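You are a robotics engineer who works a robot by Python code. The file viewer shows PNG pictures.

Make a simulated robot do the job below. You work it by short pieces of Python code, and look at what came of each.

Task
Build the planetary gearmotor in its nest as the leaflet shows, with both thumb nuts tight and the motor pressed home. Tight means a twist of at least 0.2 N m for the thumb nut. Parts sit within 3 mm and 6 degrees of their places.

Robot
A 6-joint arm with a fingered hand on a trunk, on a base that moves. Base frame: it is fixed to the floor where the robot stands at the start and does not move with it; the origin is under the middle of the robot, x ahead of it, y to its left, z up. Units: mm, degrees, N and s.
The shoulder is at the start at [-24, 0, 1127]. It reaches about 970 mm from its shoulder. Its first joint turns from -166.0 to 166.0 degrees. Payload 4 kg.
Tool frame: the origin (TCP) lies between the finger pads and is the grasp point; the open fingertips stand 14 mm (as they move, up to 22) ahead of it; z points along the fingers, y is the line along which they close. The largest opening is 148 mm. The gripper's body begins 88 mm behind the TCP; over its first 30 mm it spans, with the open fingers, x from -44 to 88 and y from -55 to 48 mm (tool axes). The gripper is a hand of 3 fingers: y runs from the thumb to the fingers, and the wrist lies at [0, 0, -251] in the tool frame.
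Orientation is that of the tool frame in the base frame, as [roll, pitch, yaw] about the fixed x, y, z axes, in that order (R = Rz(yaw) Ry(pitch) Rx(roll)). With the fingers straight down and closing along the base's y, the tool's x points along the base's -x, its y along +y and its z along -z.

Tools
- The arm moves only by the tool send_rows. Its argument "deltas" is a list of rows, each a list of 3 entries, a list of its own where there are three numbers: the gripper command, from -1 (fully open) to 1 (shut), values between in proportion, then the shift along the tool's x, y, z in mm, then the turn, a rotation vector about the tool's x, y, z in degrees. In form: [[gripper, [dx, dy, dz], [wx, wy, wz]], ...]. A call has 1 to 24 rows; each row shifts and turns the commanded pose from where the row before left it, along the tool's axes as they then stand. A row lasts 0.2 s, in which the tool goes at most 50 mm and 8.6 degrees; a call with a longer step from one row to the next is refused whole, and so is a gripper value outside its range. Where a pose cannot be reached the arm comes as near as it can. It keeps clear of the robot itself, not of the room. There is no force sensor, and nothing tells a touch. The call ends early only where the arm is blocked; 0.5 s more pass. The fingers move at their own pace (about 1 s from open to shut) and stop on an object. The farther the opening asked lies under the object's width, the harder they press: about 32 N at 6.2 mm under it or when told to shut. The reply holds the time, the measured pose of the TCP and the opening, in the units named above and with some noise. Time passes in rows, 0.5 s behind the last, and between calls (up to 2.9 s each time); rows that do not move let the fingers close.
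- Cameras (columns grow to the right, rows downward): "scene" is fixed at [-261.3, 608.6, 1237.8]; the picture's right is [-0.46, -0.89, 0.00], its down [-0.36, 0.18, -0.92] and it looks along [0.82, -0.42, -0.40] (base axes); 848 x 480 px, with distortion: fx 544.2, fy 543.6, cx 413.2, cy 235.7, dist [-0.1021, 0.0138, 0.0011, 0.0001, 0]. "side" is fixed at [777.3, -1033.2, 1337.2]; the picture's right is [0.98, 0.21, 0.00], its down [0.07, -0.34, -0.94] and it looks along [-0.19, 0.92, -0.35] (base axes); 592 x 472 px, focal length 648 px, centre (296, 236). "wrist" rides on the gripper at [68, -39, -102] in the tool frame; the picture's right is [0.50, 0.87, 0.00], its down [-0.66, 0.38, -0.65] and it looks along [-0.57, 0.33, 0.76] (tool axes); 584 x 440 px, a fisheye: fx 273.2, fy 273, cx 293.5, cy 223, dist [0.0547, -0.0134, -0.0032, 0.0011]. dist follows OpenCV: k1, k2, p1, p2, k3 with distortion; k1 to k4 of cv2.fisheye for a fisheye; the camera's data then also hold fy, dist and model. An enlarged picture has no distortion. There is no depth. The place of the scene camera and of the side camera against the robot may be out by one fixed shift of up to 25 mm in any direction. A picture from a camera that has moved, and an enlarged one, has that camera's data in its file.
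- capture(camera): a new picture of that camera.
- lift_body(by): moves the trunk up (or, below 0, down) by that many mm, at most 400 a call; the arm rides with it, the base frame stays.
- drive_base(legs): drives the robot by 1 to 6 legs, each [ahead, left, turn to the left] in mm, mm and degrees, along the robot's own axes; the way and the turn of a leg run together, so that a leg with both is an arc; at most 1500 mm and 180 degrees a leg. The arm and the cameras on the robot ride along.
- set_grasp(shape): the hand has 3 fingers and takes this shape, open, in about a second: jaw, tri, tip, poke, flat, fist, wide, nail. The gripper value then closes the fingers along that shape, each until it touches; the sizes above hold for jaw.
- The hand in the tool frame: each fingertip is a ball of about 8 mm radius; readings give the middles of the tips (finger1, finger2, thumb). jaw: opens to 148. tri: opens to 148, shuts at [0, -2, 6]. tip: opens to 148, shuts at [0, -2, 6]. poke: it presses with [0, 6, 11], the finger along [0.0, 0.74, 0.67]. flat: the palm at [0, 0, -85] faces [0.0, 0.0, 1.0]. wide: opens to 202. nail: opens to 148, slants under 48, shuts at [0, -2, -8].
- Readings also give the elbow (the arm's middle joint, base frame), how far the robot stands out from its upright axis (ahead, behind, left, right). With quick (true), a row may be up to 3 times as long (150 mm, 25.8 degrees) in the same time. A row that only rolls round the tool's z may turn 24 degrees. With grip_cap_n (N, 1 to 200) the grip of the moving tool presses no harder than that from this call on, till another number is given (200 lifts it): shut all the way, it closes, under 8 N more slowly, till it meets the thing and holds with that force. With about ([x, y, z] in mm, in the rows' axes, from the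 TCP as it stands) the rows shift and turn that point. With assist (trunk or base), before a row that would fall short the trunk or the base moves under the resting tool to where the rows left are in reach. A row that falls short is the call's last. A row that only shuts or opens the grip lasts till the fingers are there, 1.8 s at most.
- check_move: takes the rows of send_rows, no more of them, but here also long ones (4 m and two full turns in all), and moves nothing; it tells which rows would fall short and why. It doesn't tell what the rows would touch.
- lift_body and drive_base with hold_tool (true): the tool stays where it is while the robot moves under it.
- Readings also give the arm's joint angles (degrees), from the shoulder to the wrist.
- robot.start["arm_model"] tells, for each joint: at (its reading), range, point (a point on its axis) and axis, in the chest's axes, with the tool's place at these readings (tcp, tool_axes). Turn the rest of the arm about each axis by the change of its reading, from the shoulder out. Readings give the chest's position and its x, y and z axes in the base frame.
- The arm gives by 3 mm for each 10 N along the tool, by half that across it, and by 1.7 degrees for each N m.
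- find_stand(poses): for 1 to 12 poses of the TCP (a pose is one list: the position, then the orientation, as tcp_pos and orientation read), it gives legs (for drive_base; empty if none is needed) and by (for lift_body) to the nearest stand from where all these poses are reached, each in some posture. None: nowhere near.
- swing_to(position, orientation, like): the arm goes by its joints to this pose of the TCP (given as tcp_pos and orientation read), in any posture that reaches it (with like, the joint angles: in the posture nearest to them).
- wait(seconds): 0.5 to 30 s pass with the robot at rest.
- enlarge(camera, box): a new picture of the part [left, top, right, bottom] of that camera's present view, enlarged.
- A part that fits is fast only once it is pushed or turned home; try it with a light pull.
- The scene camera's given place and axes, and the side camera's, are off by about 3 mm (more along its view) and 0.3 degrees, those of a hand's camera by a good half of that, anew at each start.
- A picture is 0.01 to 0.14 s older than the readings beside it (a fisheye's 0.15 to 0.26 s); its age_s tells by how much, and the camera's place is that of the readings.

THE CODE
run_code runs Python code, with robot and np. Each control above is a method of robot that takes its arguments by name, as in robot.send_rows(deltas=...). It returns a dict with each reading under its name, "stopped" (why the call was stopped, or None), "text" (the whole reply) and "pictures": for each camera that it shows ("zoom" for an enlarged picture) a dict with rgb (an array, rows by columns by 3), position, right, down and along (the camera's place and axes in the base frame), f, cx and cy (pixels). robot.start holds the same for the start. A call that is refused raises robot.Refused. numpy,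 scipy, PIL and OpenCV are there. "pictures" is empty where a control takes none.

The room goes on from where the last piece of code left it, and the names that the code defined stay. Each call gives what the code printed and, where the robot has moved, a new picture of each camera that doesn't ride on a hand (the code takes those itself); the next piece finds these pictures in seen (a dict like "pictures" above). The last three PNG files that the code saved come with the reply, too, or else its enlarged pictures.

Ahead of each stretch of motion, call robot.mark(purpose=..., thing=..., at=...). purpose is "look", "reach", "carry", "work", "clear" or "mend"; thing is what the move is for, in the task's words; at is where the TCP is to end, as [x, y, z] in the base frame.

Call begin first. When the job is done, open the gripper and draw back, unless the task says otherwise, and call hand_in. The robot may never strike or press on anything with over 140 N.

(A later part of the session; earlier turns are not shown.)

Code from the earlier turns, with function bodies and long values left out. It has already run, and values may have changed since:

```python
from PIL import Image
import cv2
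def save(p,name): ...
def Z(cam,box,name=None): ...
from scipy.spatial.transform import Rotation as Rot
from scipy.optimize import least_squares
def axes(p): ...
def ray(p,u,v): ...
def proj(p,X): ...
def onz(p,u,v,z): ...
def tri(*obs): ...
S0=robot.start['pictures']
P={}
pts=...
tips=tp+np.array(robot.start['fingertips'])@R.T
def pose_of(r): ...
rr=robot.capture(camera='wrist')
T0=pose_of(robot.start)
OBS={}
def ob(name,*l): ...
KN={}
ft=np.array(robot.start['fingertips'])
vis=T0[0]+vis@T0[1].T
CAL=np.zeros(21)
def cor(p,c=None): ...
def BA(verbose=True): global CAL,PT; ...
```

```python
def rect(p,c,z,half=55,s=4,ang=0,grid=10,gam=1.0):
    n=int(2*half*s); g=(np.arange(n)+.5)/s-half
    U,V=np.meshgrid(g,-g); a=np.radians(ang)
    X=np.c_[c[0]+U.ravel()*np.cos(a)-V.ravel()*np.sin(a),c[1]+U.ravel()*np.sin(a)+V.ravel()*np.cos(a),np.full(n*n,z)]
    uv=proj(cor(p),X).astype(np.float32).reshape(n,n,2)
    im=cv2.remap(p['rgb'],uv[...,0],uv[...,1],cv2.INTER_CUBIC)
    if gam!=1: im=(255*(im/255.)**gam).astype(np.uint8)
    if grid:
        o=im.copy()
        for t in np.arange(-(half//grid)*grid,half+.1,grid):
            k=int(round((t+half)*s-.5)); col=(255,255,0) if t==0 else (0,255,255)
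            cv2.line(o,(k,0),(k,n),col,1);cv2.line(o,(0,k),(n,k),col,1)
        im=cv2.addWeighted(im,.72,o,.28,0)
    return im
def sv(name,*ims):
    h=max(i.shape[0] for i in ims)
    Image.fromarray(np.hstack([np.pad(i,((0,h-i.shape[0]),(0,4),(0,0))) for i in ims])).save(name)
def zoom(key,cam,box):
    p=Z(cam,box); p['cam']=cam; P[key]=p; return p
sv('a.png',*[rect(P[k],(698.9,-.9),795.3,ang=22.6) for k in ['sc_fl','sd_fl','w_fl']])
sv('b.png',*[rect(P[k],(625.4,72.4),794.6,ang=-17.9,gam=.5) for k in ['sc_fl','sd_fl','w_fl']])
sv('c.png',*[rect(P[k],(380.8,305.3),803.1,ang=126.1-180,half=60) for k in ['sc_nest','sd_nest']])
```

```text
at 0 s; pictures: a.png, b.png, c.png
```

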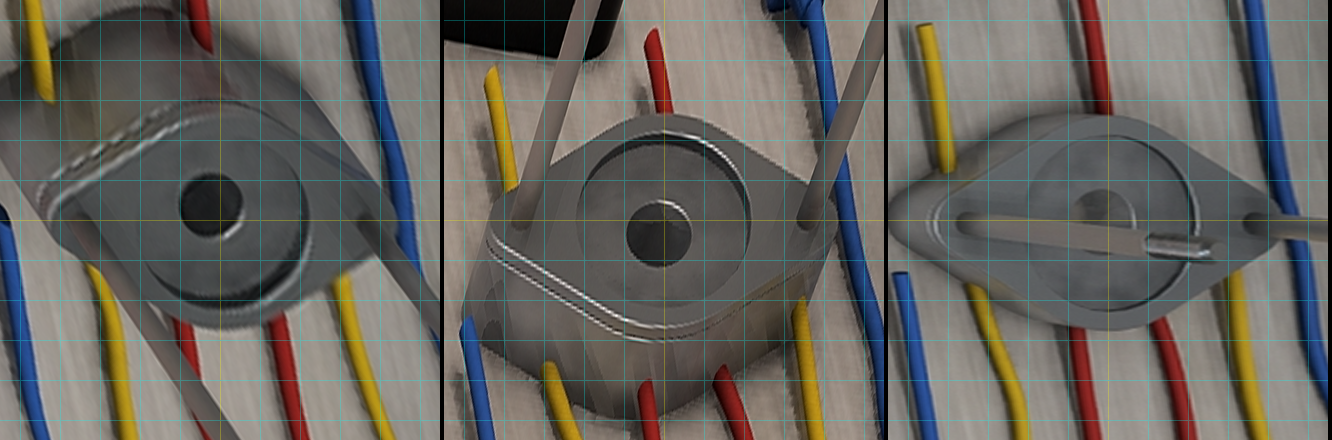

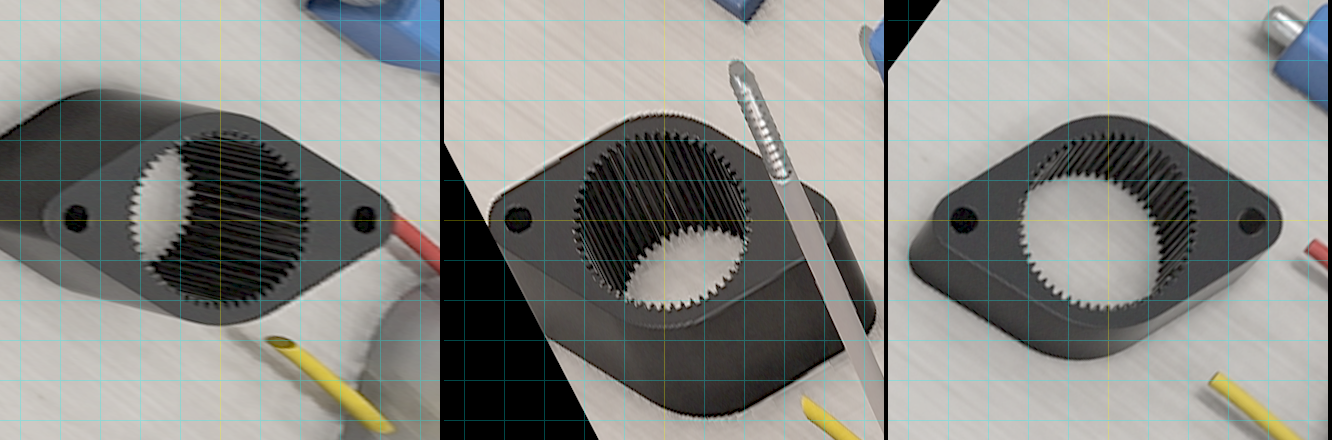

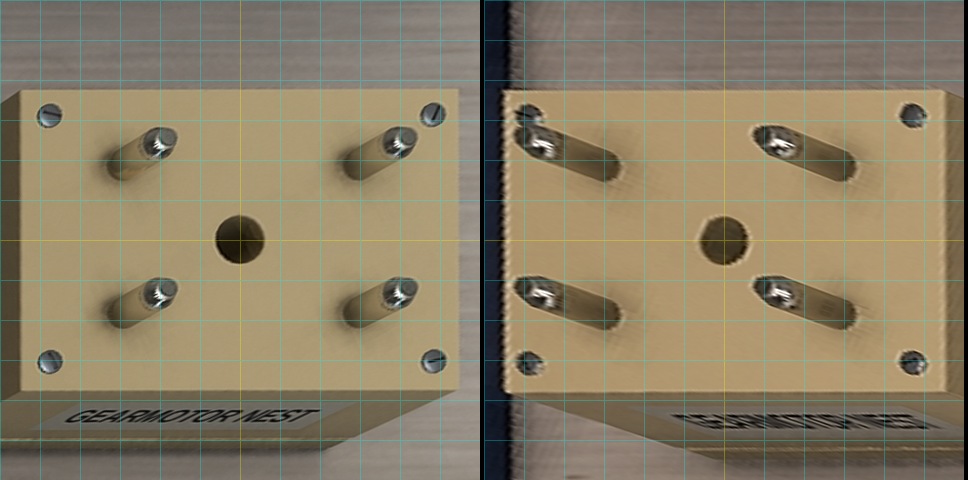

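```python
save(zoom('sc_t1','scene',[205,322,347,402]),'a.png')
save(zoom('sc_t2','scene',[240,350,382,430]),'b.png')
save(zoom('sd_t','side',[190,185,289,264]),'c.png')
```

```text
at 0 s; pictures: a.png, b.png, c.png
```

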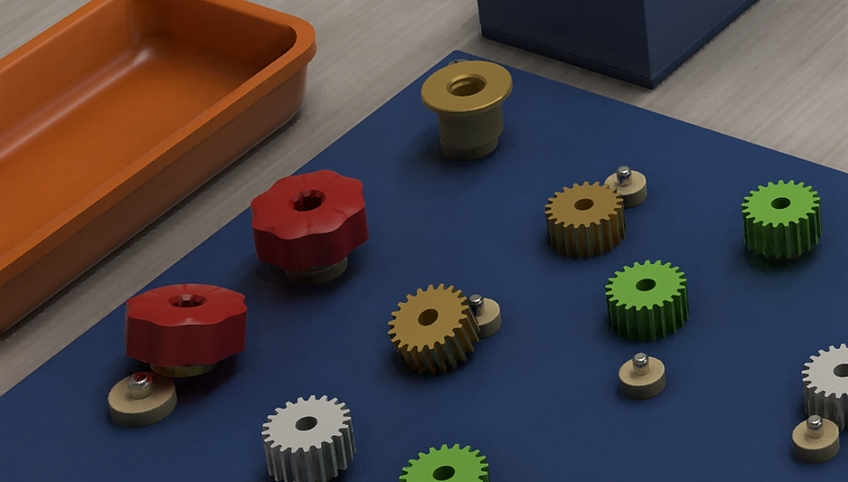

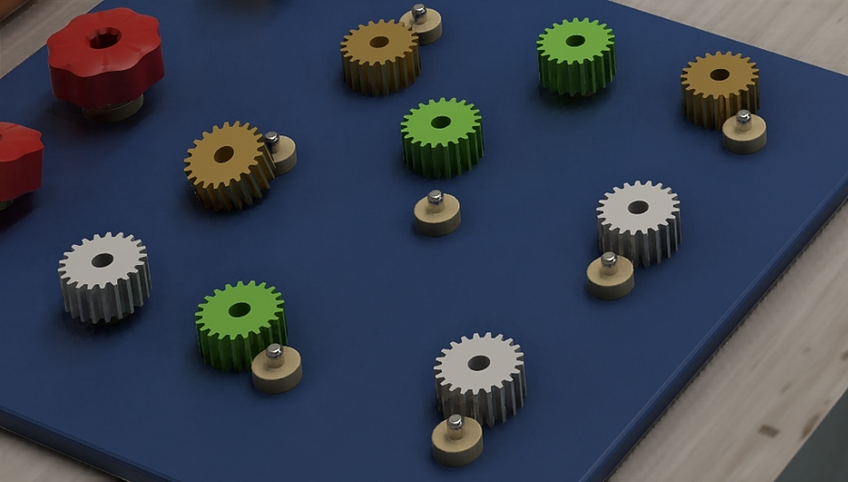

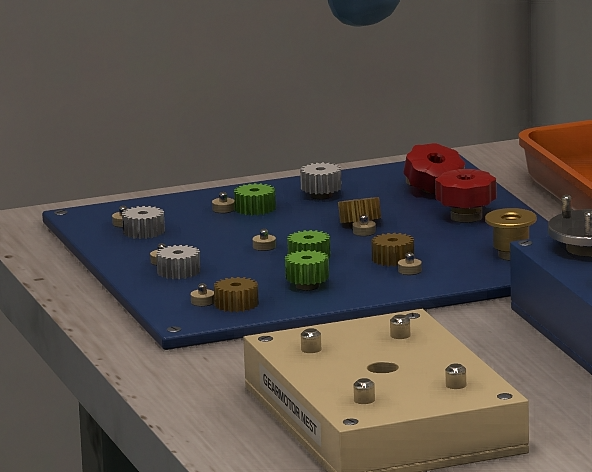

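```python
def T2(*l):
    X,e=tri(*[(cor(P[k]),u,v) for k,u,v in l]); return X,e
M={
'bush':[('sc_t1',466.5,85),('sd_t',511,215.5)],
'nutA':[('sc_t1',307,202),('sd_t',466,175)],
'nutB':[('sc_t1',187,299),('sd_t',436,157)],
'Y1':[('sc_t2',379,42),('sd_t',393,238)],
'Y2':[('sc_t2',719.5,74.5),('sd_t',235.5,282.5)],
'Y3':[('sc_t2',223.5,154.5),('sd_t',359,200)],
'G1':[('sc_t2',575.5,40.5),('sd_t',306.5,256.5)],
'G2':[('sc_t2',441,122),('sd_t',308.5,235.5)],
'G3':[('sc_t2',239.5,309.5),('sd_t',254.5,188.5)],
'W1':[('sc_t2',102,260.5),('sd_t',320.5,167.5)],
'W2':[('sc_t2',638,207),('sd_t',178,250.5)],
'W3':[('sc_t2',479,363),('sd_t',143.5,211.5)],
'pY1':[('sc_t2',419,7),('sd_t',410,255)],
'pY2':[('sc_t2',744,113),('sd_t',202,285)],
'pY3':[('sc_t2',271,135),('sd_t',364,216)],
'pG2':[('sc_t2',435.5,193),('sd_t',264,231)],
'pG3':[('sc_t2',274.5,347),('sd_t',223,193)],
'pW2':[('sc_t2',609,255),('sd_t',161,244)],
'pW3':[('sc_t2',456,418),('sd_t',123,207)],
'motor':[('sc_car',506,42),('sd_car',354,185)],
'c1a':[('sc_car',167,334),('sd_car',233,140)],
'c1b':[('sc_car',258,331),('sd_car',200,153)],
'c1c':[('sc_car',203.5,372),('sd_car',178,138)],
'c2a':[('sc_car',270,268),('sd_car',269,170)],
'c2b':[('sc_car',345.5,243),('sd_car',268,187)],
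'c2c':[('sc_car',345.5,284),('sd_car',217,179)],
'c3a':[('sc_car',384,205),('sd_car',300,204)],
'c3c':[('sc_car',465.5,197),('sd_car',276,221)],
}
L={}
for k,l in M.items():
    X,e=T2(*l);L[k]=X;print(k,X,e[0].round(2))
print('pnB',onz(cor(P['sc_t1']),140,377,L['pY1'][2]))
print('c3b',onz(cor(P['sc_car']),417,170,L['c3a'][2]))
print('tray screw',T2(('sd_t',174,329),('sc_t2',0,0))[1], onz(cor(P['sd_t']),174,329,785))
sv('a.png',rect(P['sc_t2'],L['G2'],L['G2'][2],half=13,s=16,grid=2),rect(P['sc_t2'],L['W3'],L['W3'][2],half=13,s=16,grid=2),rect(P['sc_t2'],L['Y1'],L['Y1'][2],half=13,s=16,grid=2))
sv('b.png',rect(P['sc_t1'],L['bush'],L['bush'][2],half=20,s=11,grid=5),rect(P['sc_t1'],L['nutA'],L['nutA'][2],half=20,s=11,grid=5))
```

```text
bush [387.84 483.49 805.22] 0.32
nutA [356.32 528.65 806.37] 0.71
nutB [334.97 559.24 803.96] 0.21
Y1 [339.48 469.05 796.59] 0.4
Y2 [290.69 402.36 796.73] 0.16
Y3 [312.5  512.08 797.82] 0.16
G1 [313.34 429.17 800.44] 0.12
G2 [303.32 465.11 796.66] 0.28
G3 [261.89 521.29 796.68] 0.25
W1 [285.6  544.15 800.59] 0.31
W2 [254.82 435.79 796.7 ] 0.14
W3 [223.84 481.8  796.57] 0.24
pY1 [350.79 455.79 794.64] 0.03
pY2 [276.54 401.89 794.99] 0.13
pY3 [318.15 500.14 794.93] 0.01
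pG2 [281.37 473.02 794.85] 0.18
pG3 [248.74 517.31 795.21] 0.01
pW2 [243.93 446.32 795.43] 0.13
pW3 [211.76 490.3  795.24] 0.12
motor [518.21 319.58 857.63] 0.01
c1a [445.46 441.3  830.55] 0.21
c1b [436.08 420.42 831.01] 0.07
c1c [422.81 438.55 830.65] 0.02
c2a [467.56 407.24 830.53] 0.16
c2b [471.57 385.12 830.96] 0.1
c2c [449.55 392.34 830.66] 0.3
c3a [487.87 368.48 830.87] 0.02
c3c [482.57 346.83 830.87] 0.2
pnB [324.58 572.08 794.64]
c3b [504.   353.11 830.87]
tray screw [75.79 75.79] [272.72 375.2  785.  ]
at 0 s; pictures: a.png, b.png
```

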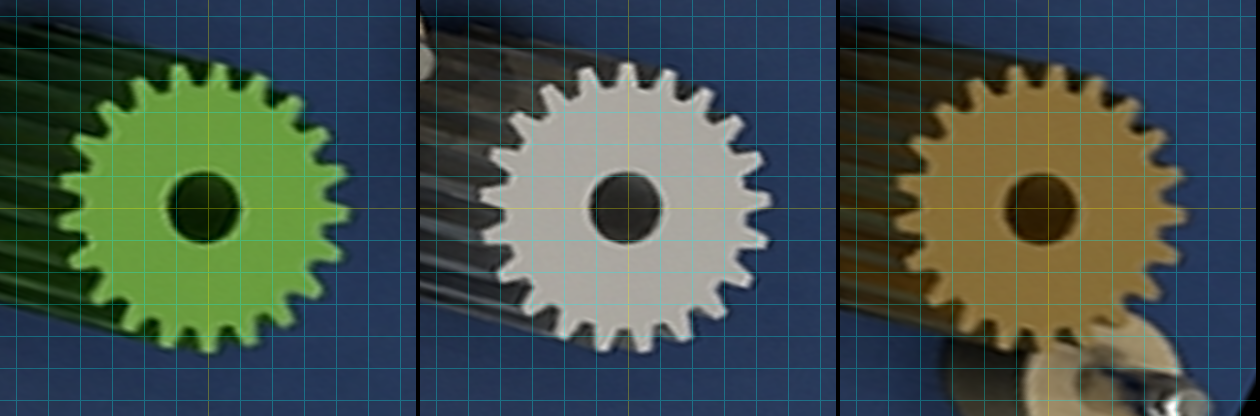

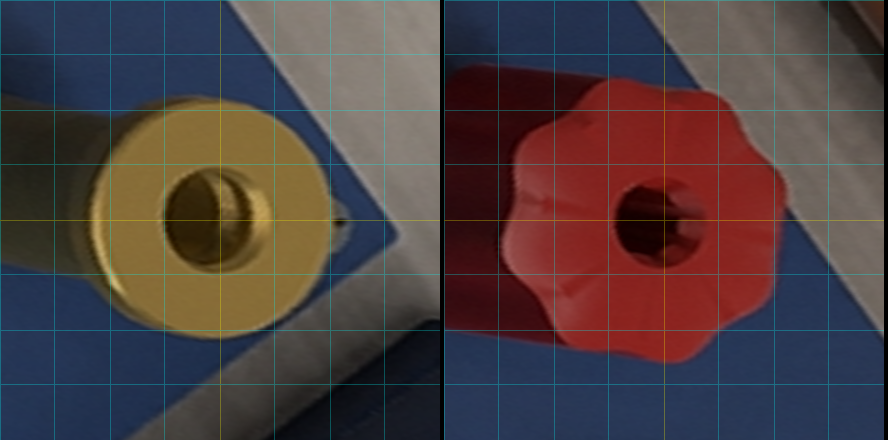

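```python
save(zoom('sc_rA','scene',[390,215,532,295]),'a.png')
zoom('sd_rA','side',[262,255,361,334]); zoom('sd_rC','side',[380,335,479,414])
sv('b.png',P['sd_rA']['rgb'],P['sd_rC']['rgb'])
print('edge',onz(cor(P['sc_nest']),622,480,781),onz(cor(P['sc_nest']),846,193,781),onz(cor(P['sc_fl']),668,480,781))
def down(yaw): return [180,0,yaw]
for name,p in [('flange',[699,-1,800]),('ringC',[775,-90,800]),('nutB',[335,559,805]),('nest',[381,305,805]),('mf',[648,192,800])]:
    r=robot.find_stand(poses=[p+down(180)]); print(name,r['text'])
r=robot.find_stand(poses=[p+down(180) for p in [[699,-1,800],[775,-90,800],[335,559,805],[381,305,805],[224,482,800],[648,192,800]]]); print(r)
```

```text
edge [276.23 304.41 781.  ] [361.88 188.47 781.  ] [498.68  -0.78 781.  ]
flange legs: [[150.0, 0.0, 0.0]]
by: 0.0
ringC legs: [[225.0, -75.0, 0.0]]
by: 0.0
nutB legs: [[75.0, 75.0, 0.0]]
by: 0.0
nest legs: []
by: 0.0
mf legs: [[150.0, 0.0, 0.0]]
by: 0.0
{'stopped': None, 'text': 'legs: [[225.0, 0.0, 0.0]]\nby: 0.0', 'legs': [[225.0, 0.0, 0.0]], 'by': 0.0, 'pictures': {}}
at 0 s; pictures: scene, side, a.png, b.png
```

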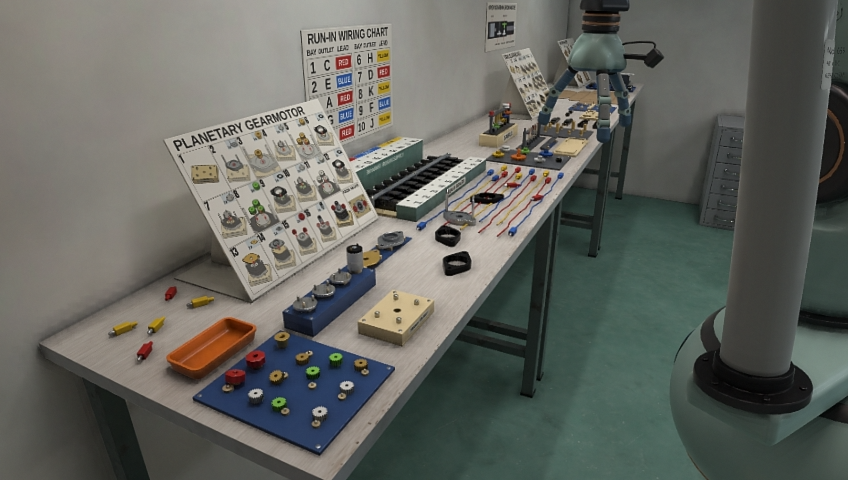

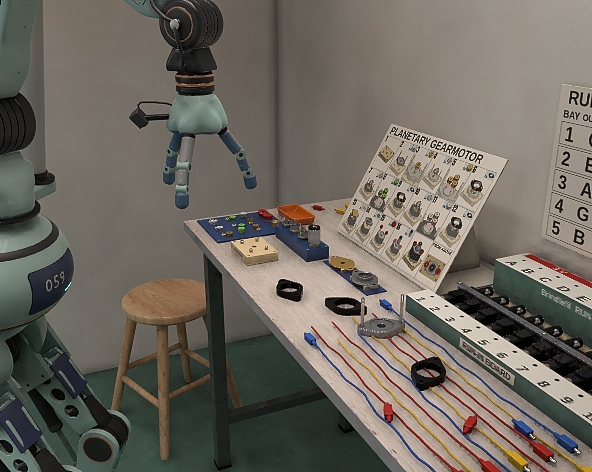

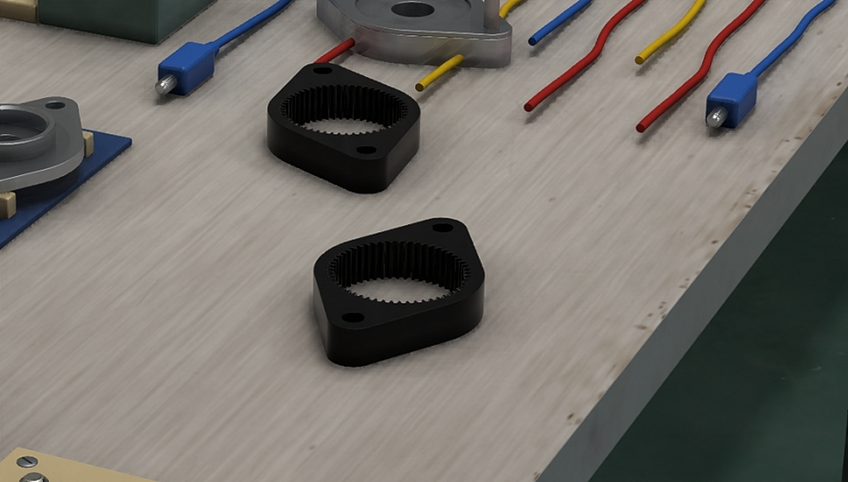

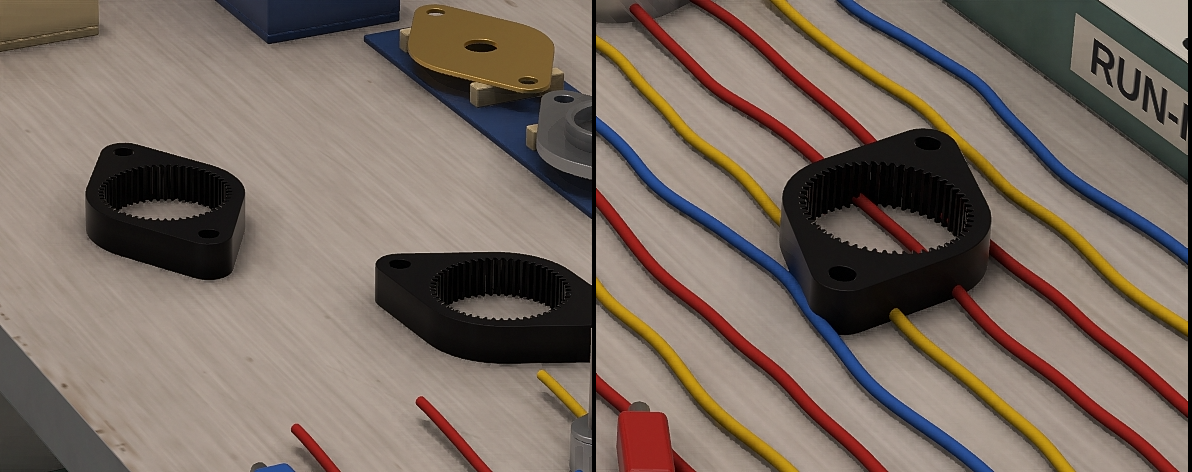

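```python
for k,l in {'rA1':[('sc_rA',442,228),('sd_rA',208,234),('w_car',93,75)],'rA2':[('sc_rA',352.5,317.5),('sd_rA',123,152.5),('w_car',251,61)],'rC1':[('sc_fl',603,121),('sd_rC',246,274)]}.items():
    X,e=T2(*l);L[k]=X;print(k,X,e)
print('rC2',onz(cor(P['sd_rC']),331,144,794.6))
save(zoom('tmp','side',[0,150,400,470]),'a.png')
save(zoom('tmp2','scene',[424,200,848,480]),'b.png')
print(robot.check_move(deltas=[[-1,[-297,70,253],[0,0,0]]])['text'])
print(robot.check_move(deltas=[[-1,[67,630,253],[0,0,0]]])['text'])
print(robot.check_move(deltas=[[-1,[21,376,253],[0,0,0]]])['text'])
```

```text
rA1 [525.99  93.53 794.39] [0.2  0.24 0.13]
rA2 [483.71 151.84 794.25] [0.28 0.15 0.12]
rC1 [ 773.18 -169.13  795.43] [0.13 0.13]
rC2 [793.48 -99.6  794.6 ]
every row is in reach
fingertips at the last pose, as now bent (base frame): [[628.0, 40.0, 794.0], [770.0, 40.0, 794.0], [699.0, -83.0, 794.0]]
every row is in reach
fingertips at the last pose, as now bent (base frame): [[264.0, 600.0, 794.0], [406.0, 600.0, 794.0], [335.0, 477.0, 794.0]]
every row is in reach
fingertips at the last pose, as now bent (base frame): [[310.0, 346.0, 794.0], [452.0, 346.0, 794.0], [381.0, 223.0, 794.0]]
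at 0 s; pictures: scene, side, a.png, b.png
```

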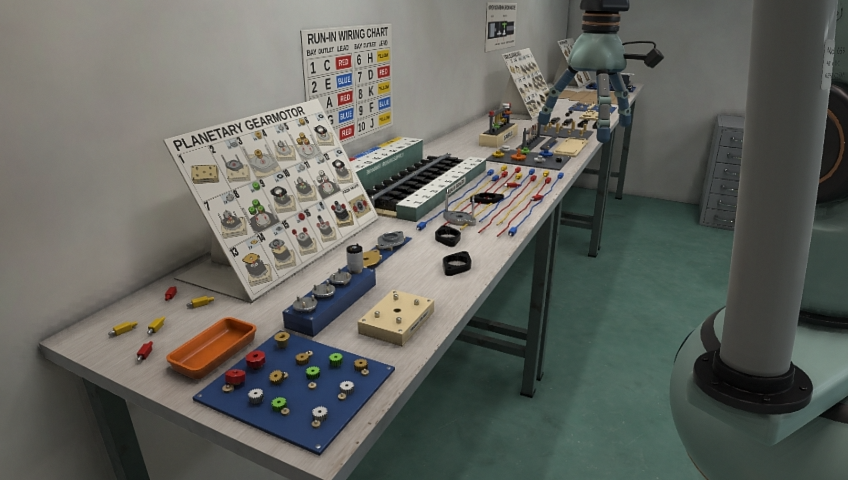

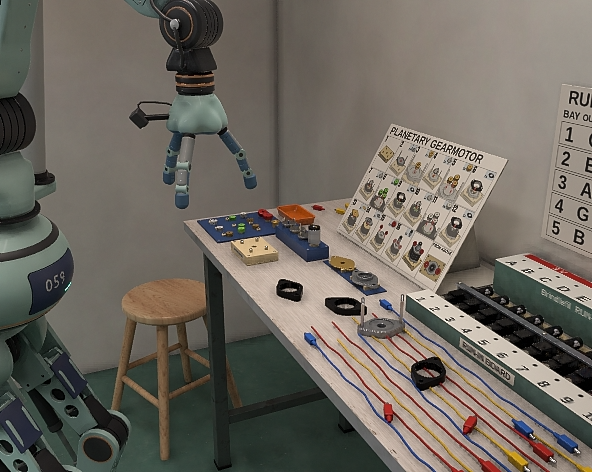

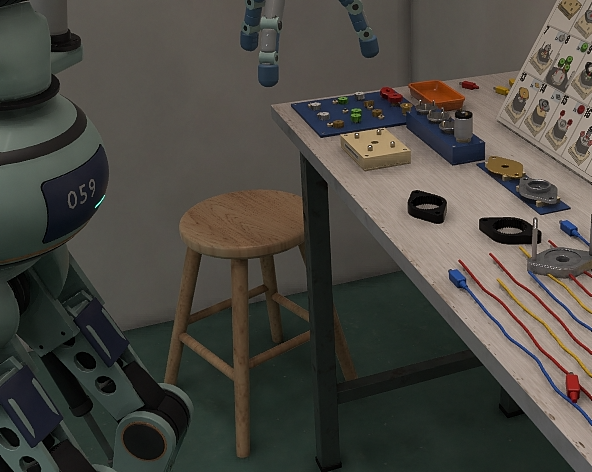

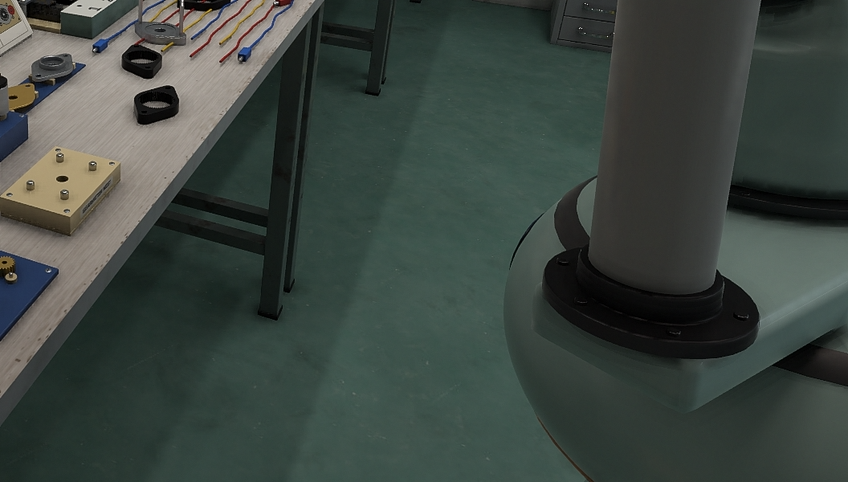

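```python
print(robot.check_move(deltas=[[-1,[-381,-63,263],[0,0,0]]])['text'])
print(robot.check_move(deltas=[[-1,[-381,-63,150],[0,0,0]]])['text'])
AM=robot.start['arm_model']
def fk(q,chest,cax):
    R=np.eye(3);t=np.zeros(3)
    for i in range(7):
        a=np.array(AM['axis'][i]);
        if not a.any(): continue
        a=a/np.linalg.norm(a);p=np.array(AM['point'][i])
        Ri=Rot.from_rotvec(a*np.radians(q[i]-AM['at'][i])).as_matrix()
        t=t+R@(p-Ri@p);R=R@Ri
    C=np.array(cax).T
    return np.array(chest)+C@(R@np.array(AM['tcp'])+t),C@R@np.array(AM['tool_axes']).T
def Rd(yaw): return Rot.from_euler('xyz',[180,0,yaw],degrees=True).as_matrix()
def ik(p,R,chest,cax,q0):
    idx=[0,1,3,4,5,6]
    def f(x):
        q=np.zeros(7);q[idx]=x;pp,RR=fk(q,chest,cax)
        return np.r_[pp-p,200*Rot.from_matrix(RR@R.T).as_rotvec()]
    s=least_squares(f,np.array(q0)[idx]);q=np.zeros(7);q[idx]=s.x;return q,np.sqrt(2*s.cost)
ch=np.array(robot.start['chest position']);cax=robot.start['chest axes'];q0=robot.start['joint angles']
print(fk(q0,ch,cax))
for d in [(0,0),(110,-20)]:
  for n,p in [('fl',[699,-1,800]),('rC',[783,-134,795]),('nutB',[335,559,805]),('nest',[381,305,820]),('Y2',[290,402,800])]:
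    print(d,n,*ik(np.array(p),Rd(180),ch+[*d,0],cax,q0))
# robot's own outline from both fixed cameras
for k in S0: S0[k]['cam']=k
print('knee ray',[onz(cor(S0['side']),131,432,z) for z in (150,250,350,450)])
print('belly',[onz(cor(S0['side']),74,268,z) for z in (750,800,850)],[onz(cor(S0['scene']),671,385,z) for z in (750,800,850)])
print('leg feet',onz(cor(S0['side']),222,468,0),onz(cor(S0['scene']),527,394,0),'stool',onz(cor(S0['side']),164,458,0))
```

```text
would fall short: row 1 (row 1: the arm is stretched; short by 113.0 mm and 0.0 degrees; no clear posture reaches the last pose from here; it does with the base 200.0 mm ahead and 0.0 to the left; with assist the robot looks for a place from which the rows are in reach)
fingertips at the last pose, as now bent (base frame): [[712.0, -93.0, 784.0], [854.0, -93.0, 784.0], [783.0, -216.0, 784.0]]
would fall short: row 1 (row 1: the arm is stretched; short by 104.0 mm and 0.0 degrees; no clear posture reaches the last pose from here; it does with the base 200.0 mm ahead and 0.0 to the left; with assist the robot looks for a place from which the rows are in reach)
fingertips at the last pose, as now bent (base frame): [[712.0, -93.0, 897.0], [854.0, -93.0, 897.0], [783.0, -216.0, 897.0]]
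(array([ 401.2 ,  -72.3 , 1053.39]), array([[-1., -0.,  0.],
       [-0.,  1., -0.],
       [-0., -0., -1.]]))
(0, 0) fl [ -0.    82.68   0.    12.07  -0.01  77.17 -89.99] 2.4542945371439395
(0, 0) rC [  9.28  83.38   0.    12.07   1.27  63.44 -99.49] 62.6856108993501
(0, 0) nutB [-56.83  64.73   0.    56.83  -7.74  54.55 -28.9 ] 3.3429833342361643e-13
(0, 0) nest [-36.76  41.62   0.   102.27  -8.92  30.37 -45.77] 1.8119266522471018e-12
(0, 0) Y2 [ -51.37   45.73    0.    100.98 -192.14  -29.12  151.76] 3.1351956900737865e-13
(110, -20) fl [ -1.86  53.82   0.    74.63  -0.36  44.03 -87.91] 1.2034211369231161e-13
(110, -20) rC [  9.13  73.11   0.    33.3    1.29  66.17 -99.58] 7.29099005941237e-13
(110, -20) nutB [-66.1   60.19   0.    69.33  -9.3   47.79 -17.81] 6.258694161269548e-13
(110, -20) nest [ -47.32   37.03    0.    116.55 -194.9   -21.98  150.94] 1.4186153462807573e-13
(110, -20) Y2 [-63.26  43.7    0.   109.92 -16.79  23.89 -11.52] 1.4367354578661082e-10
knee ray [array([-37.88, 411.45, 150.  ]), array([ 29.67, 289.95, 250.  ]), array([ 97.23, 168.45, 350.  ]), array([164.78,  46.94, 450.  ])]
belly [array([-30.83, 219.6 , 750.  ]), array([ 36.77, 113.23, 800.  ]), array([104.37,   6.86, 850.  ])] [array([ 97.11,  14.31, 750.  ]), array([ 59.19,  75.21, 800.  ]), array([ 21.28, 136.12, 850.  ])]
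leg feet [208.26 488.53   0.  ] [ 876.61 -413.74    0.  ] stool [ 17.81 495.36   0.  ]
at 0 s; pictures: scene, side
```

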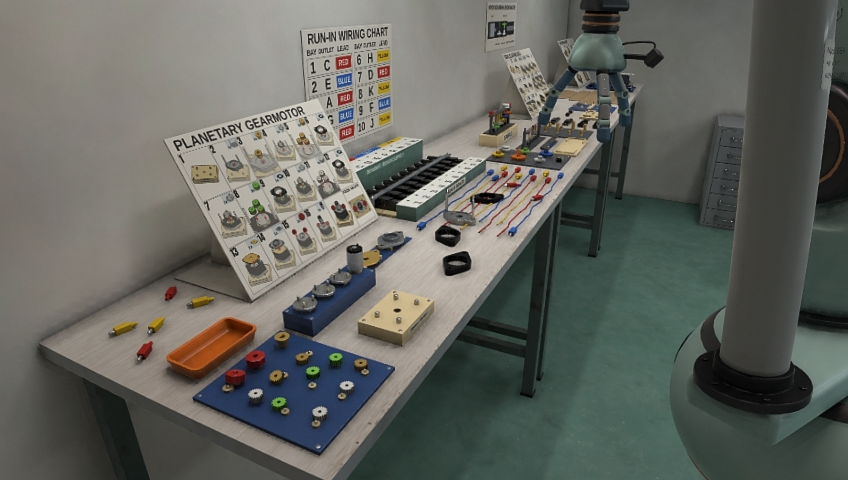

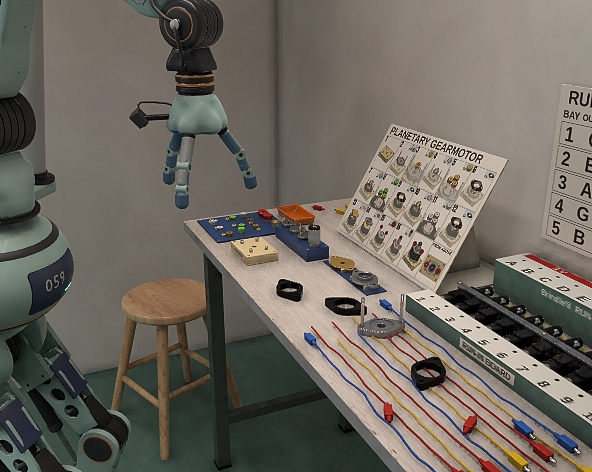

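```python
from scipy.spatial.transform import Slerp
ST={'r':robot.start,'w':148.0}
def gval(w): return float(np.clip(1-2*w/148.,-1,1))
def cur(): return pose_of(ST['r'])
def yawof(R): return np.degrees(np.arctan2(R[1,0],R[0,0]))%360
def show(r=None):
    r=r or ST['r']
    print('t',r['time'],'tcp',r['tcp_pos'],'ori',r['orientation'],'w',r['width'],'tips',r['fingertips'],'q',r['joint angles'],'stopped',r['stopped'])
def send(rows,**kw):
    for i in range(0,len(rows),24):
        r=robot.send_rows(deltas=rows[i:i+24],**kw); ST['r']=r
        if r['stopped']: print('STOPPED',r['text']); break
    return r
def rounded(pts,rad):
    pts=[np.array(p,float) for p in pts]; out=[pts[0]]
    for i in range(1,len(pts)-1):
        a,b,c=pts[i-1],pts[i],pts[i+1]; la,lc=np.linalg.norm(b-a),np.linalg.norm(c-b)
        rr=rad[i-1] if np.ndim(rad) else rad
        ra=min(rr,la*(0.5 if i>1 else 1)); rc=min(rr*2,lc*0.5) if i<len(pts)-2 else min(rr,lc)
        if i==len(pts)-2 and i>1: ra=min(rr*2,la*.5)
        p0=b+(a-b)*ra/max(la,1e-9);p2=b+(c-b)*rc/max(lc,1e-9)
        for t in np.linspace(0,1,20): out.append((1-t)**2*p0+2*t*(1-t)*b+t*t*p2)
    out.append(pts[-1]); out=np.array(out)
    s=np.r_[0,np.cumsum(np.linalg.norm(np.diff(out,axis=0),axis=1))]
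    ss=np.linspace(0,s[-1],600)
    return np.array([np.interp(ss,s+np.arange(len(s))*1e-9,out[:,k]) for k in range(3)]).T,ss
def plan(wps,R1=None,w1=None,rad=30,v=45,acc=14,rs=(0,0),ws=(0,0),dyaw=None,v0=None,v1=None,start=None,vslow=None):
    # wps: way points after the present one; the turn/opening run between rs[0] mm after the start and rs[1] mm before the end
    p0,R0=start or cur(); R1=R0 if R1 is None else R1; w0=ST['w']; w1=w0 if w1 is None else w1
    path,s=rounded([p0]+list(wps),rad); Lh=s[-1]
    def frac(ab):
        t=np.clip((s-ab[0])/max(Lh-ab[0]-ab[1],1e-6),0,1); return .65*t+.35*(t*t*(3-2*t))
    fr,fw=frac(rs),frac(ws)
    if dyaw is None: dyaw=(yawof(R1)-yawof(R0)+180)%360-180
    Rz=lambda a:Rot.from_euler('z',a,degrees=True)
    rem=(Rot.from_matrix(R0).inv()*Rz(-dyaw)*Rot.from_matrix(R1)).as_rotvec()
    ang=abs(dyaw)+np.degrees(np.linalg.norm(rem))
    ds=s[1]-s[0]; vm=np.full(len(s),float(v))
    g=np.gradient(fr,ds)*ang; vm=np.minimum(vm,8.0/np.maximum(g,1e-9))
    if vslow:
        (d0,va),(d1,vb)=vslow; vm[s<d0]=np.minimum(vm[s<d0],va); vm[s>Lh-d1]=np.minimum(vm[s>Lh-d1],vb)
    vm[0]=min(vm[0],1.0);vm[-1]=min(vm[-1],1.0)
    for i in range(1,len(s)): vm[i]=min(vm[i],np.sqrt(vm[i-1]**2+2*acc*ds))
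    for i in range(len(s)-2,-1,-1): vm[i]=min(vm[i],np.sqrt(vm[i+1]**2+2*acc*ds))
    t=np.r_[0,np.cumsum(ds/(.5*(vm[1:]+vm[:-1])))]; n=max(1,int(np.ceil(t[-1])))
    si=np.interp(np.linspace(0,t[-1],n+1),t,s)
    rows=[];pp,RR=p0,R0;poses=[]
    for x in si[1:]:
        p=np.array([np.interp(x,s,path[:,k]) for k in range(3)]);f=np.interp(x,s,fr);fwv=np.interp(x,s,fw)
        R=(Rz(dyaw*f)*Rot.from_matrix(R0)*Rot.from_rotvec(rem*f)).as_matrix()
        rows.append([gval(w0+(w1-w0)*fwv),(RR.T@(p-pp)).round(3).tolist(),np.degrees(Rot.from_matrix(RR.T@R).as_rotvec()).round(3).tolist()])
        pp,RR=p,R;poses.append((p,R))
    return rows,poses,w1
def go(wps,R1=None,w1=None,check=False,kw={},**k):
    rows,poses,w1=plan(wps,R1,w1,**k)
    if check:
        t=robot.check_move(deltas=rows[:24])['text']
        if not t.startswith('every'): print(t); raise Exception('reach')
    r=send(rows,**kw); ST['w']=w1; ST['goal']=poses[-1]; print(len(rows),'rows;',end=' '); show(); return r
def grip(w,cap=None,n=1):
    kw={} if cap is None else {'grip_cap_n':cap}
    r=send([[gval(w),[0,0,0],[0,0,0]]]*n,**kw); ST['w']=w; show(); return r
def mark(purpose,thing,at): robot.mark(purpose=purpose,thing=thing,at=[float(round(x,1)) for x in at])
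def dirv(a): return np.array([np.cos(np.radians(a)),np.sin(np.radians(a)),0])
mark('reach','output flange with the two rods',[699,-1,799])
r=robot.drive_base(legs=[[136,-80,25]]); ST['r']=r; print(r['text'])
```

```text
time: 2.0
tcp_pos: [546.7, 56.9, 1052.2]
orientation: [-180.0, 0.0, -154.8]
width: 148.1
shape: jaw
fingertips: [[71.1, 40.8, 5.4], [-70.9, 41.2, 5.8], [0.4, -82.0, 5.8]]
joint angles: [10.1, 7.2, 0.0, 111.9, 1.6, 53.4, -101.0]
elbow: [257.4, -16.3, 1477.3]
trunk travel left (down, up): [-276.0, 41.0]
robot x, y, heading: [148.8, -47.3, 25.0]
stands out: [485.0, 277.0, 333.0, 260.0]
chest position: [104.3, -71.2, 1131.2]
chest axes: [[0.8982, 0.4196, -0.1312], [-0.4233, 0.906, 0.0001], [0.1189, 0.0555, 0.9914]]
at 2 s; pictures: scene, side
```

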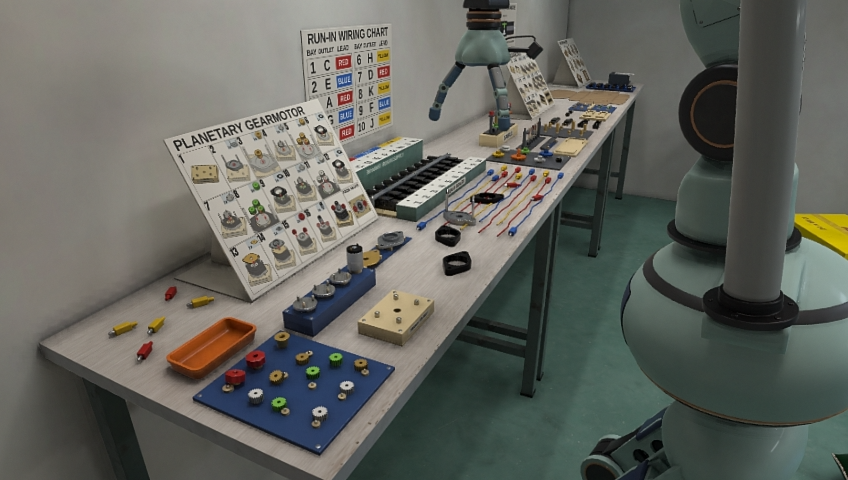

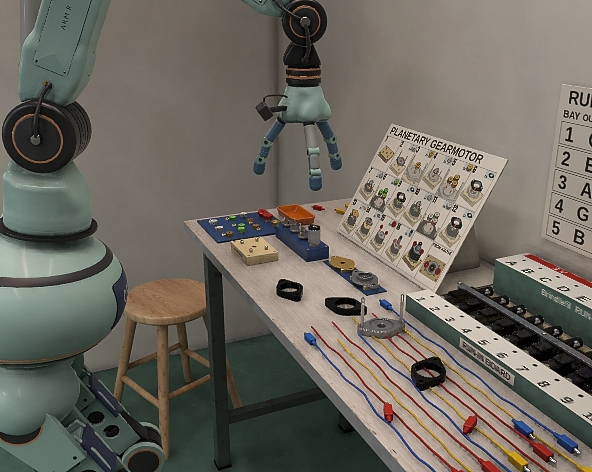

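```python
def boxfor(cam,X,half_mm,ref=None):
    p=ref if ref is not None else (S0[cam] if cam!='wrist' else ST['wv'])
    p=dict(p);p['cam']=cam;q=cor(p);X=np.array(X,float)
    A=axes(q);d=X-q['position'];d/=np.linalg.norm(d);e1=np.cross(A[1],d);e1/=np.linalg.norm(e1);e2=np.cross(d,e1)
    uv=proj(q,[X+e1*half_mm,X-e1*half_mm,X+e2*half_mm,X-e2*half_mm]);H,W=p['rgb'].shape[:2]
    l,t=uv.min(0);r,b=uv.max(0)
    return [int(max(0,l)),int(max(0,t)),int(min(W,r+1)),int(min(H,b+1))]
def wcap():
    p=robot.capture(camera='wrist')['pictures']['wrist'];p['cam']='wrist';ST['wv']=p;return p
def look(key,cam,X,half): return zoom(key,cam,boxfor(cam,X,half))
def marks(p,Xs,col=(255,0,255),im=None,s=5):
    im=p['rgb'].copy() if im is None else im
    for u,v in proj(cor(p),Xs):
        if abs(u)<5000 and abs(v)<5000: cv2.drawMarker(im,(int(round(u)),int(round(v))),col,cv2.MARKER_CROSS,s,1)
    return im
def tipsb(r=None,visual=False):
    r=r or ST['r'];p,R=pose_of(r);ft=np.array(r['fingertips'])
    if visual:
        rr=np.linalg.norm(ft[:,:2],axis=1,keepdims=True);ft=np.c_[ft[:,:2]*(1+1.5/rr),ft[:,2]-1.5]
    return p+ft@R.T
w=wcap();print(w['position'],w['age_s'])
allp=np.array(list(PT.values())+list(L.values()))
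a=look('w1_fl','wrist',[680,20,795],80);b=look('w1_n','wrist',[400,330,805],85)
sv('a.png',marks(a,allp),marks(b,allp))
t=tipsb(visual=True)
a=look('sc_tip2','scene',t.mean(0),75);b=look('sd_tip2','side',t.mean(0),85)
sv('b.png',marks(a,t),marks(b,t)); save(w,'c.png')
```

```text
[ 501.8   -6.8 1156.3] 0.252
at 2 s; pictures: a.png, b.png, c.png
```

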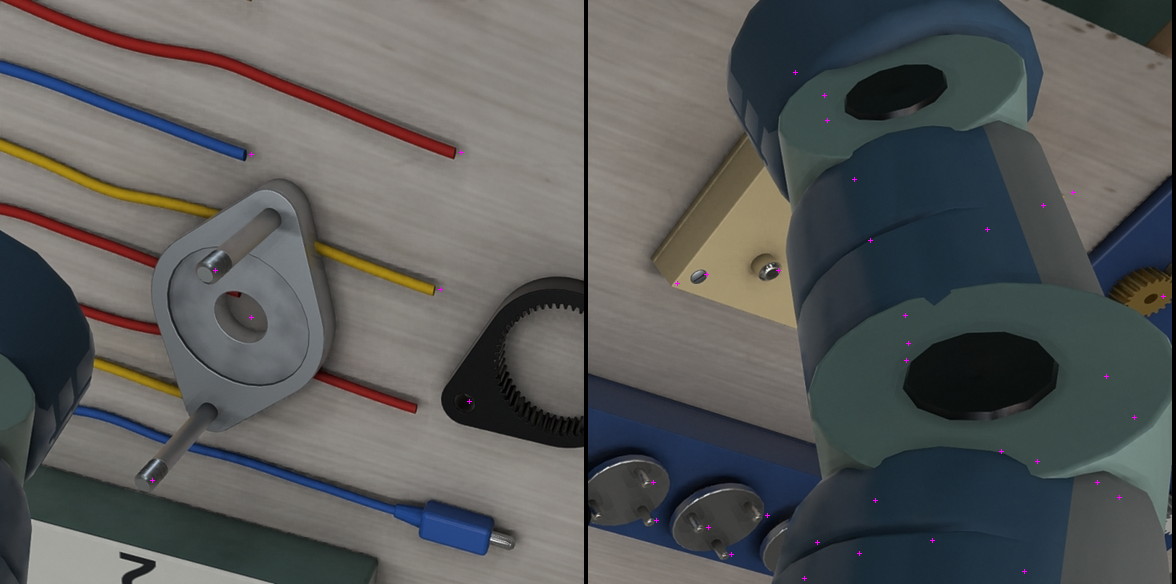

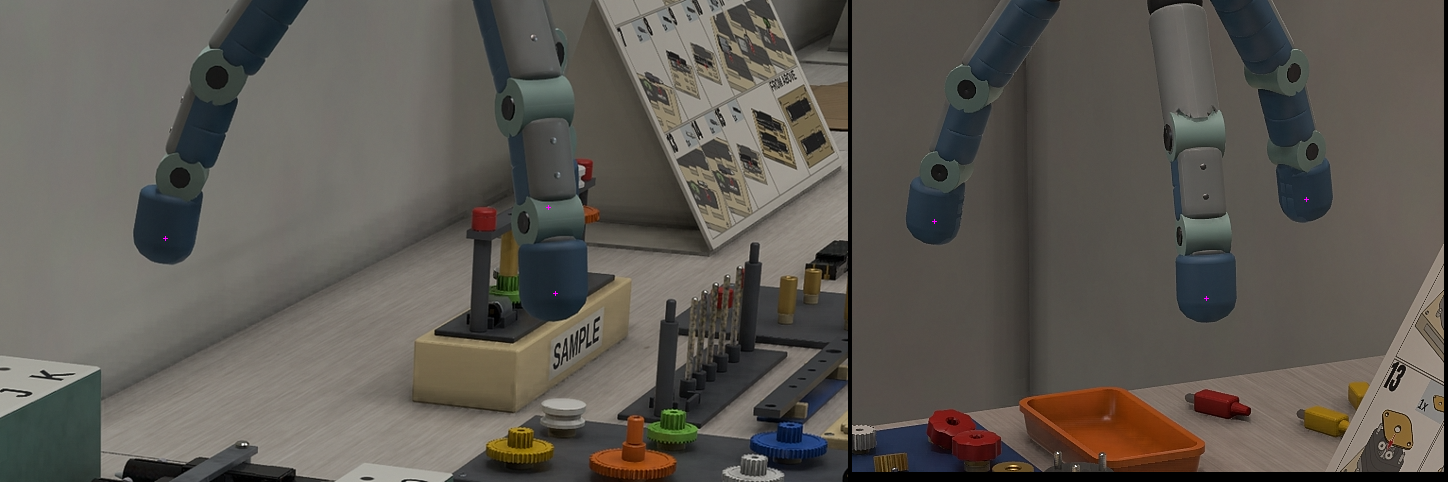

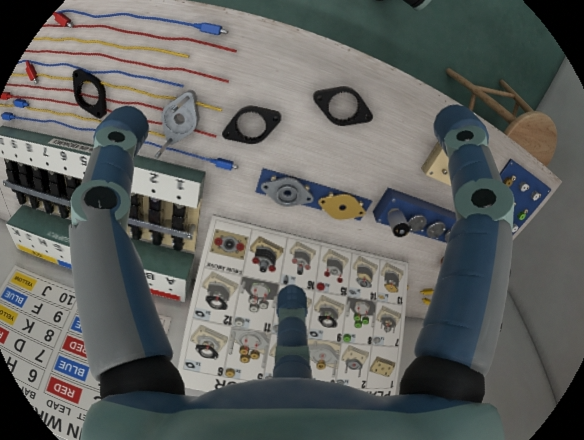

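```python
ob('rod1',('w1_fl',147,481));ob('rod2',('w1_fl',206,270.5));ob('flhole',('w1_fl',241,317));ob('rB1',('w1_fl',464,402))
ob('wr1',('w1_fl',455,153));ob('wy1',('w1_fl',434,290));ob('wb1',('w1_fl',245,155))
ob('n_sA',('w1_n',698-588,276));ob('n_pA',('w1_n',771-588,271))
for k in ['Y1']: ob(k,*M[k],('w1_n',1151-588,298))
ob('rA1',('sc_rA',442,228),('sd_rA',208,234),('w_car',93,75));ob('rA2',('sc_rA',352.5,317.5),('sd_rA',123,152.5),('w_car',251,61))
for k in ['G1','G2','G3','W1','W2','W3','Y2']: ob(k,*M[k])
PD={}
def pid(p): return tuple(np.round(p['position'],1))
def cor(p,c=None,pd=None):
    c=CAL if c is None else c; pd=PD if pd is None else pd
    q=dict(p); A=axes(p); pos=np.array(p['position'],float)
    if p['cam']=='wrist':
        e=pd.get(pid(p),np.zeros(6))
        pos=pos+A.T@(c[15:18]+e[:3]); A=Rot.from_rotvec(np.radians(c[18:21]+e[3:])).as_matrix()@A
    else:
        i=3 if p['cam']=='scene' else 9
        pos=pos+c[:3]+A.T@c[i:i+3]; A=Rot.from_rotvec(np.radians(c[i+3:i+6])).as_matrix()@A
    q['position']=pos;q['right'],q['down'],q['along']=A; return q
def BA(verbose=1):
    global CAL,PT,PD
    names=[n for n in OBS if len(OBS[n])>1 or n in KN]
    X0=np.array([PT[n] if n in PT else (tri(*[(cor(P[k]),u,v) for k,u,v in OBS[n]])[0] if len(OBS[n])>1 else KN[n][0]) for n in names])
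    sig=np.r_[[15]*3,[2,2,4],[.25]*3,[2,2,4],[.25]*3,[1.2,1.2,2],[.15]*3]
    keys=sorted({k for n in names for k,_,_ in OBS[n]})
    ids=sorted({pid(P[k]) for k in keys if P[k]['cam']=='wrist'});m=21+6*len(ids)
    byk={k:np.array([(i,u,v) for i,n in enumerate(names) for kk,u,v in OBS[n] if kk==k]) for k in keys}
    def f(x):
        c=x[:21];E=x[21:m].reshape(-1,6);pd=dict(zip(ids,E));X=x[m:].reshape(-1,3);r=[c/sig,(E/[.25,.25,.25,.08,.08,.08]).ravel()]
        for k in keys:
            a=byk[k]; idx=a[:,0].astype(int)
            r.append((proj(cor(P[k],c,pd),X[idx])-a[:,1:]).ravel()/1.0)
        for i,n in enumerate(names):
            if n in KN: r.append((X[i]-KN[n][0])/KN[n][1])
        return np.concatenate(r)
    s=least_squares(f,np.r_[CAL,np.ravel([PD.get(i,np.zeros(6)) for i in ids]),X0.ravel()],loss='soft_l1',f_scale=2,max_nfev=25)
    CAL=s.x[:21];PT=dict(zip(names,s.x[m:].reshape(-1,3)));PD=dict(zip(ids,s.x[21:m].reshape(-1,6)))
    if verbose:
        print(CAL.reshape(-1,3).round(2).tolist(),s.cost); print(np.array(list(PD.values())))
        C=np.linalg.inv(s.jac.T@s.jac); sd=np.sqrt(np.diag(C))[m:].reshape(-1,3)
        for i,n in enumerate(names):
            res=np.array([ (proj(cor(P[k]),PT[n])[0]-(u,v)) for k,u,v in OBS[n]])
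            if verbose>1 or abs(res).max()>2.5 or n in('n_hole','rod1','rod2','Y1'): print(n,PT[n],sd[i],res.round(1).tolist())
BA()
fc=(PT['rod1']+PT['rod2'])/2; d=PT['rod1']-PT['rod2']; fa=np.degrees(np.arctan2(d[1],d[0])); print(fc,fa)
psi=fa+180
tgt=np.array([*(fc-2.2*dirv(psi+90))[:2],799.])
mark('reach','output flange with the two rods',tgt)
go([tgt+[0,0,130],tgt+[0,0,70]],Rd(psi),84,rad=60,check=True)
```

```text
[[-11.26, 0.46, 0.6], [0.79, 0.65, 0.44], [-0.39, 0.19, -0.05], [0.73, -0.52, -0.16], [-0.09, 0.16, -0.14], [3.43, 0.63, -0.39], [-0.06, 0.05, -0.12]] 602.5564336397476
[[-0.1   0.05 -0.07 -0.    0.08  0.01]
 [ 0.19 -0.02  0.07 -0.02 -0.07 -0.04]]
n_hole [380.54 304.89 803.02] [0.99 1.19 1.13] [[0.2, 0.3], [0.3, -0.3]]
n_sA [433.9  284.58 803.13] [0.94 1.13 1.11] [[-0.3, -0.0], [1.1, 0.2], [-0.4, 0.3], [0.9, -0.1], [-0.1, -0.1], [2.9, -3.0]]
rod1 [731.93  12.86 849.98] [1.19 0.97 1.21] [[-0.2, -1.1], [-0.5, 1.2], [1.1, 0.5], [-0.4, -0.1]]
rod2 [665.83 -14.88 850.31] [1.06 0.93 1.07] [[1.1, 0.9], [-0.6, 0.6], [-0.8, 5.2], [0.5, 0.5]]
flhole [699.21  -1.07 793.46] [1.16 1.   1.23] [[-0.8, -0.2], [0.0, -0.5], [-5.3, -0.9], [1.1, 0.1]]
Y1 [330.16 468.63 801.26] [6.6  2.5  4.83] [[7.0, 3.3], [-20.9, -11.2], [-84.6, 159.7]]
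[698.88  -1.01 850.15] 22.767467635989938
9 rows; t 4.3 tcp [698.1, 0.9, 868.5] ori [179.9, 0.0, -157.6] w 69.6 tips [[35.7, 19.8, 4.8], [-35.2, 20.0, 4.6], [-0.6, -43.0, 5.0]] q [19.3, 41.4, 0.0, 88.1, 3.9, 43.5, -109.4] stopped None
at 4 s; pictures: scene, side
```

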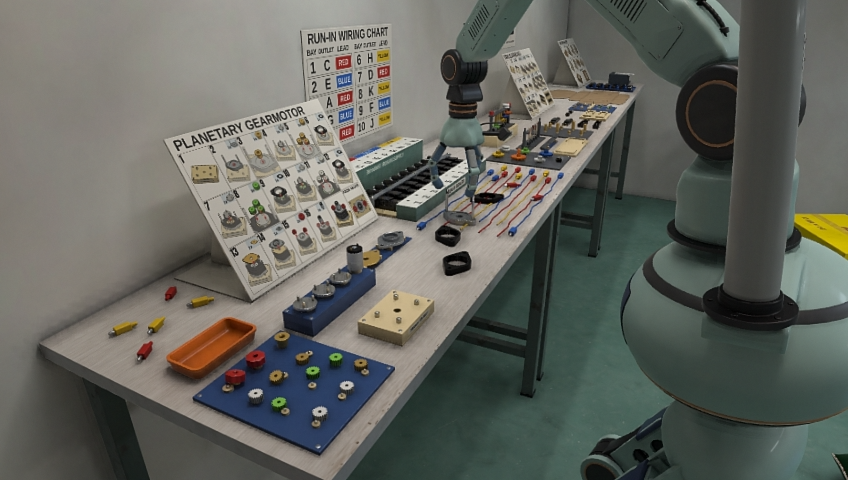

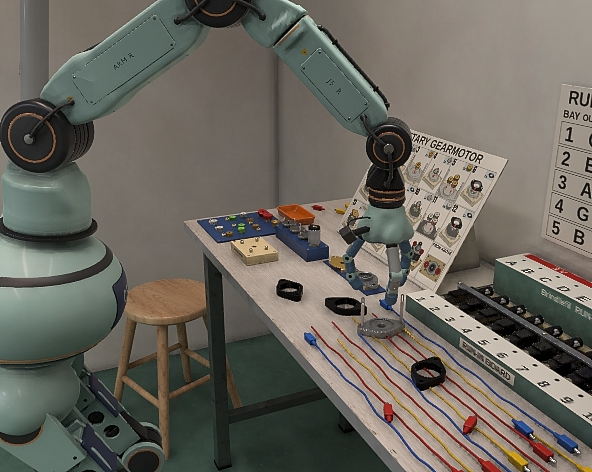

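```python
OBS['Y1']=OBS['Y1'][:2]; PT['Y1']=L['Y1']
OBS['rod2']=[o for o in OBS['rod2'] if o[0]!='w_fl'];OBS['flhole']=[o for o in OBS['flhole'] if o[0]!='w_fl']
print(ST['r']['text'])
w=wcap();print(w['position'],w['age_s'])
allp=np.array(list(PT.values()))
a=look('w2_fl','wrist',[699,-1,815],60)
sv('a.png',marks(a,allp),marks(w,tipsb()))
t=tipsb(visual=True)
a=look('tmp','scene',t.mean(0)+[0,0,10],75);b=look('tmp2','side',t.mean(0)+[0,0,10],75)
sv('b.png',marks(a,t),marks(b,t))
```

```text
time: 4.3
tcp_pos: [698.1, 0.9, 868.5]
orientation: [179.9, 0.0, -157.6]
width: 69.6
shape: jaw
fingertips: [[35.7, 19.8, 4.8], [-35.2, 20.0, 4.6], [-0.6, -43.0, 5.0]]
joint angles: [19.3, 41.4, 0.0, 88.1, 3.9, 43.5, -109.4]
elbow: [435.5, -14.4, 1344.4]
joints allow a turn about the tool's z of: [280.0, -60.0]
trunk travel left (down, up): [-276.0, 41.0]
robot x, y, heading: [149.1, -47.4, 25.1]
stands out: [586.0, 277.0, 334.0, 265.0]
chest position: [104.3, -71.4, 1131.2]
chest axes: [[0.8981, 0.4199, -0.1309], [-0.4236, 0.9059, 0.0], [0.1186, 0.0555, 0.9914]]
[650.1 -62.4 972. ] 0.225
at 4 s; pictures: a.png, b.png
```

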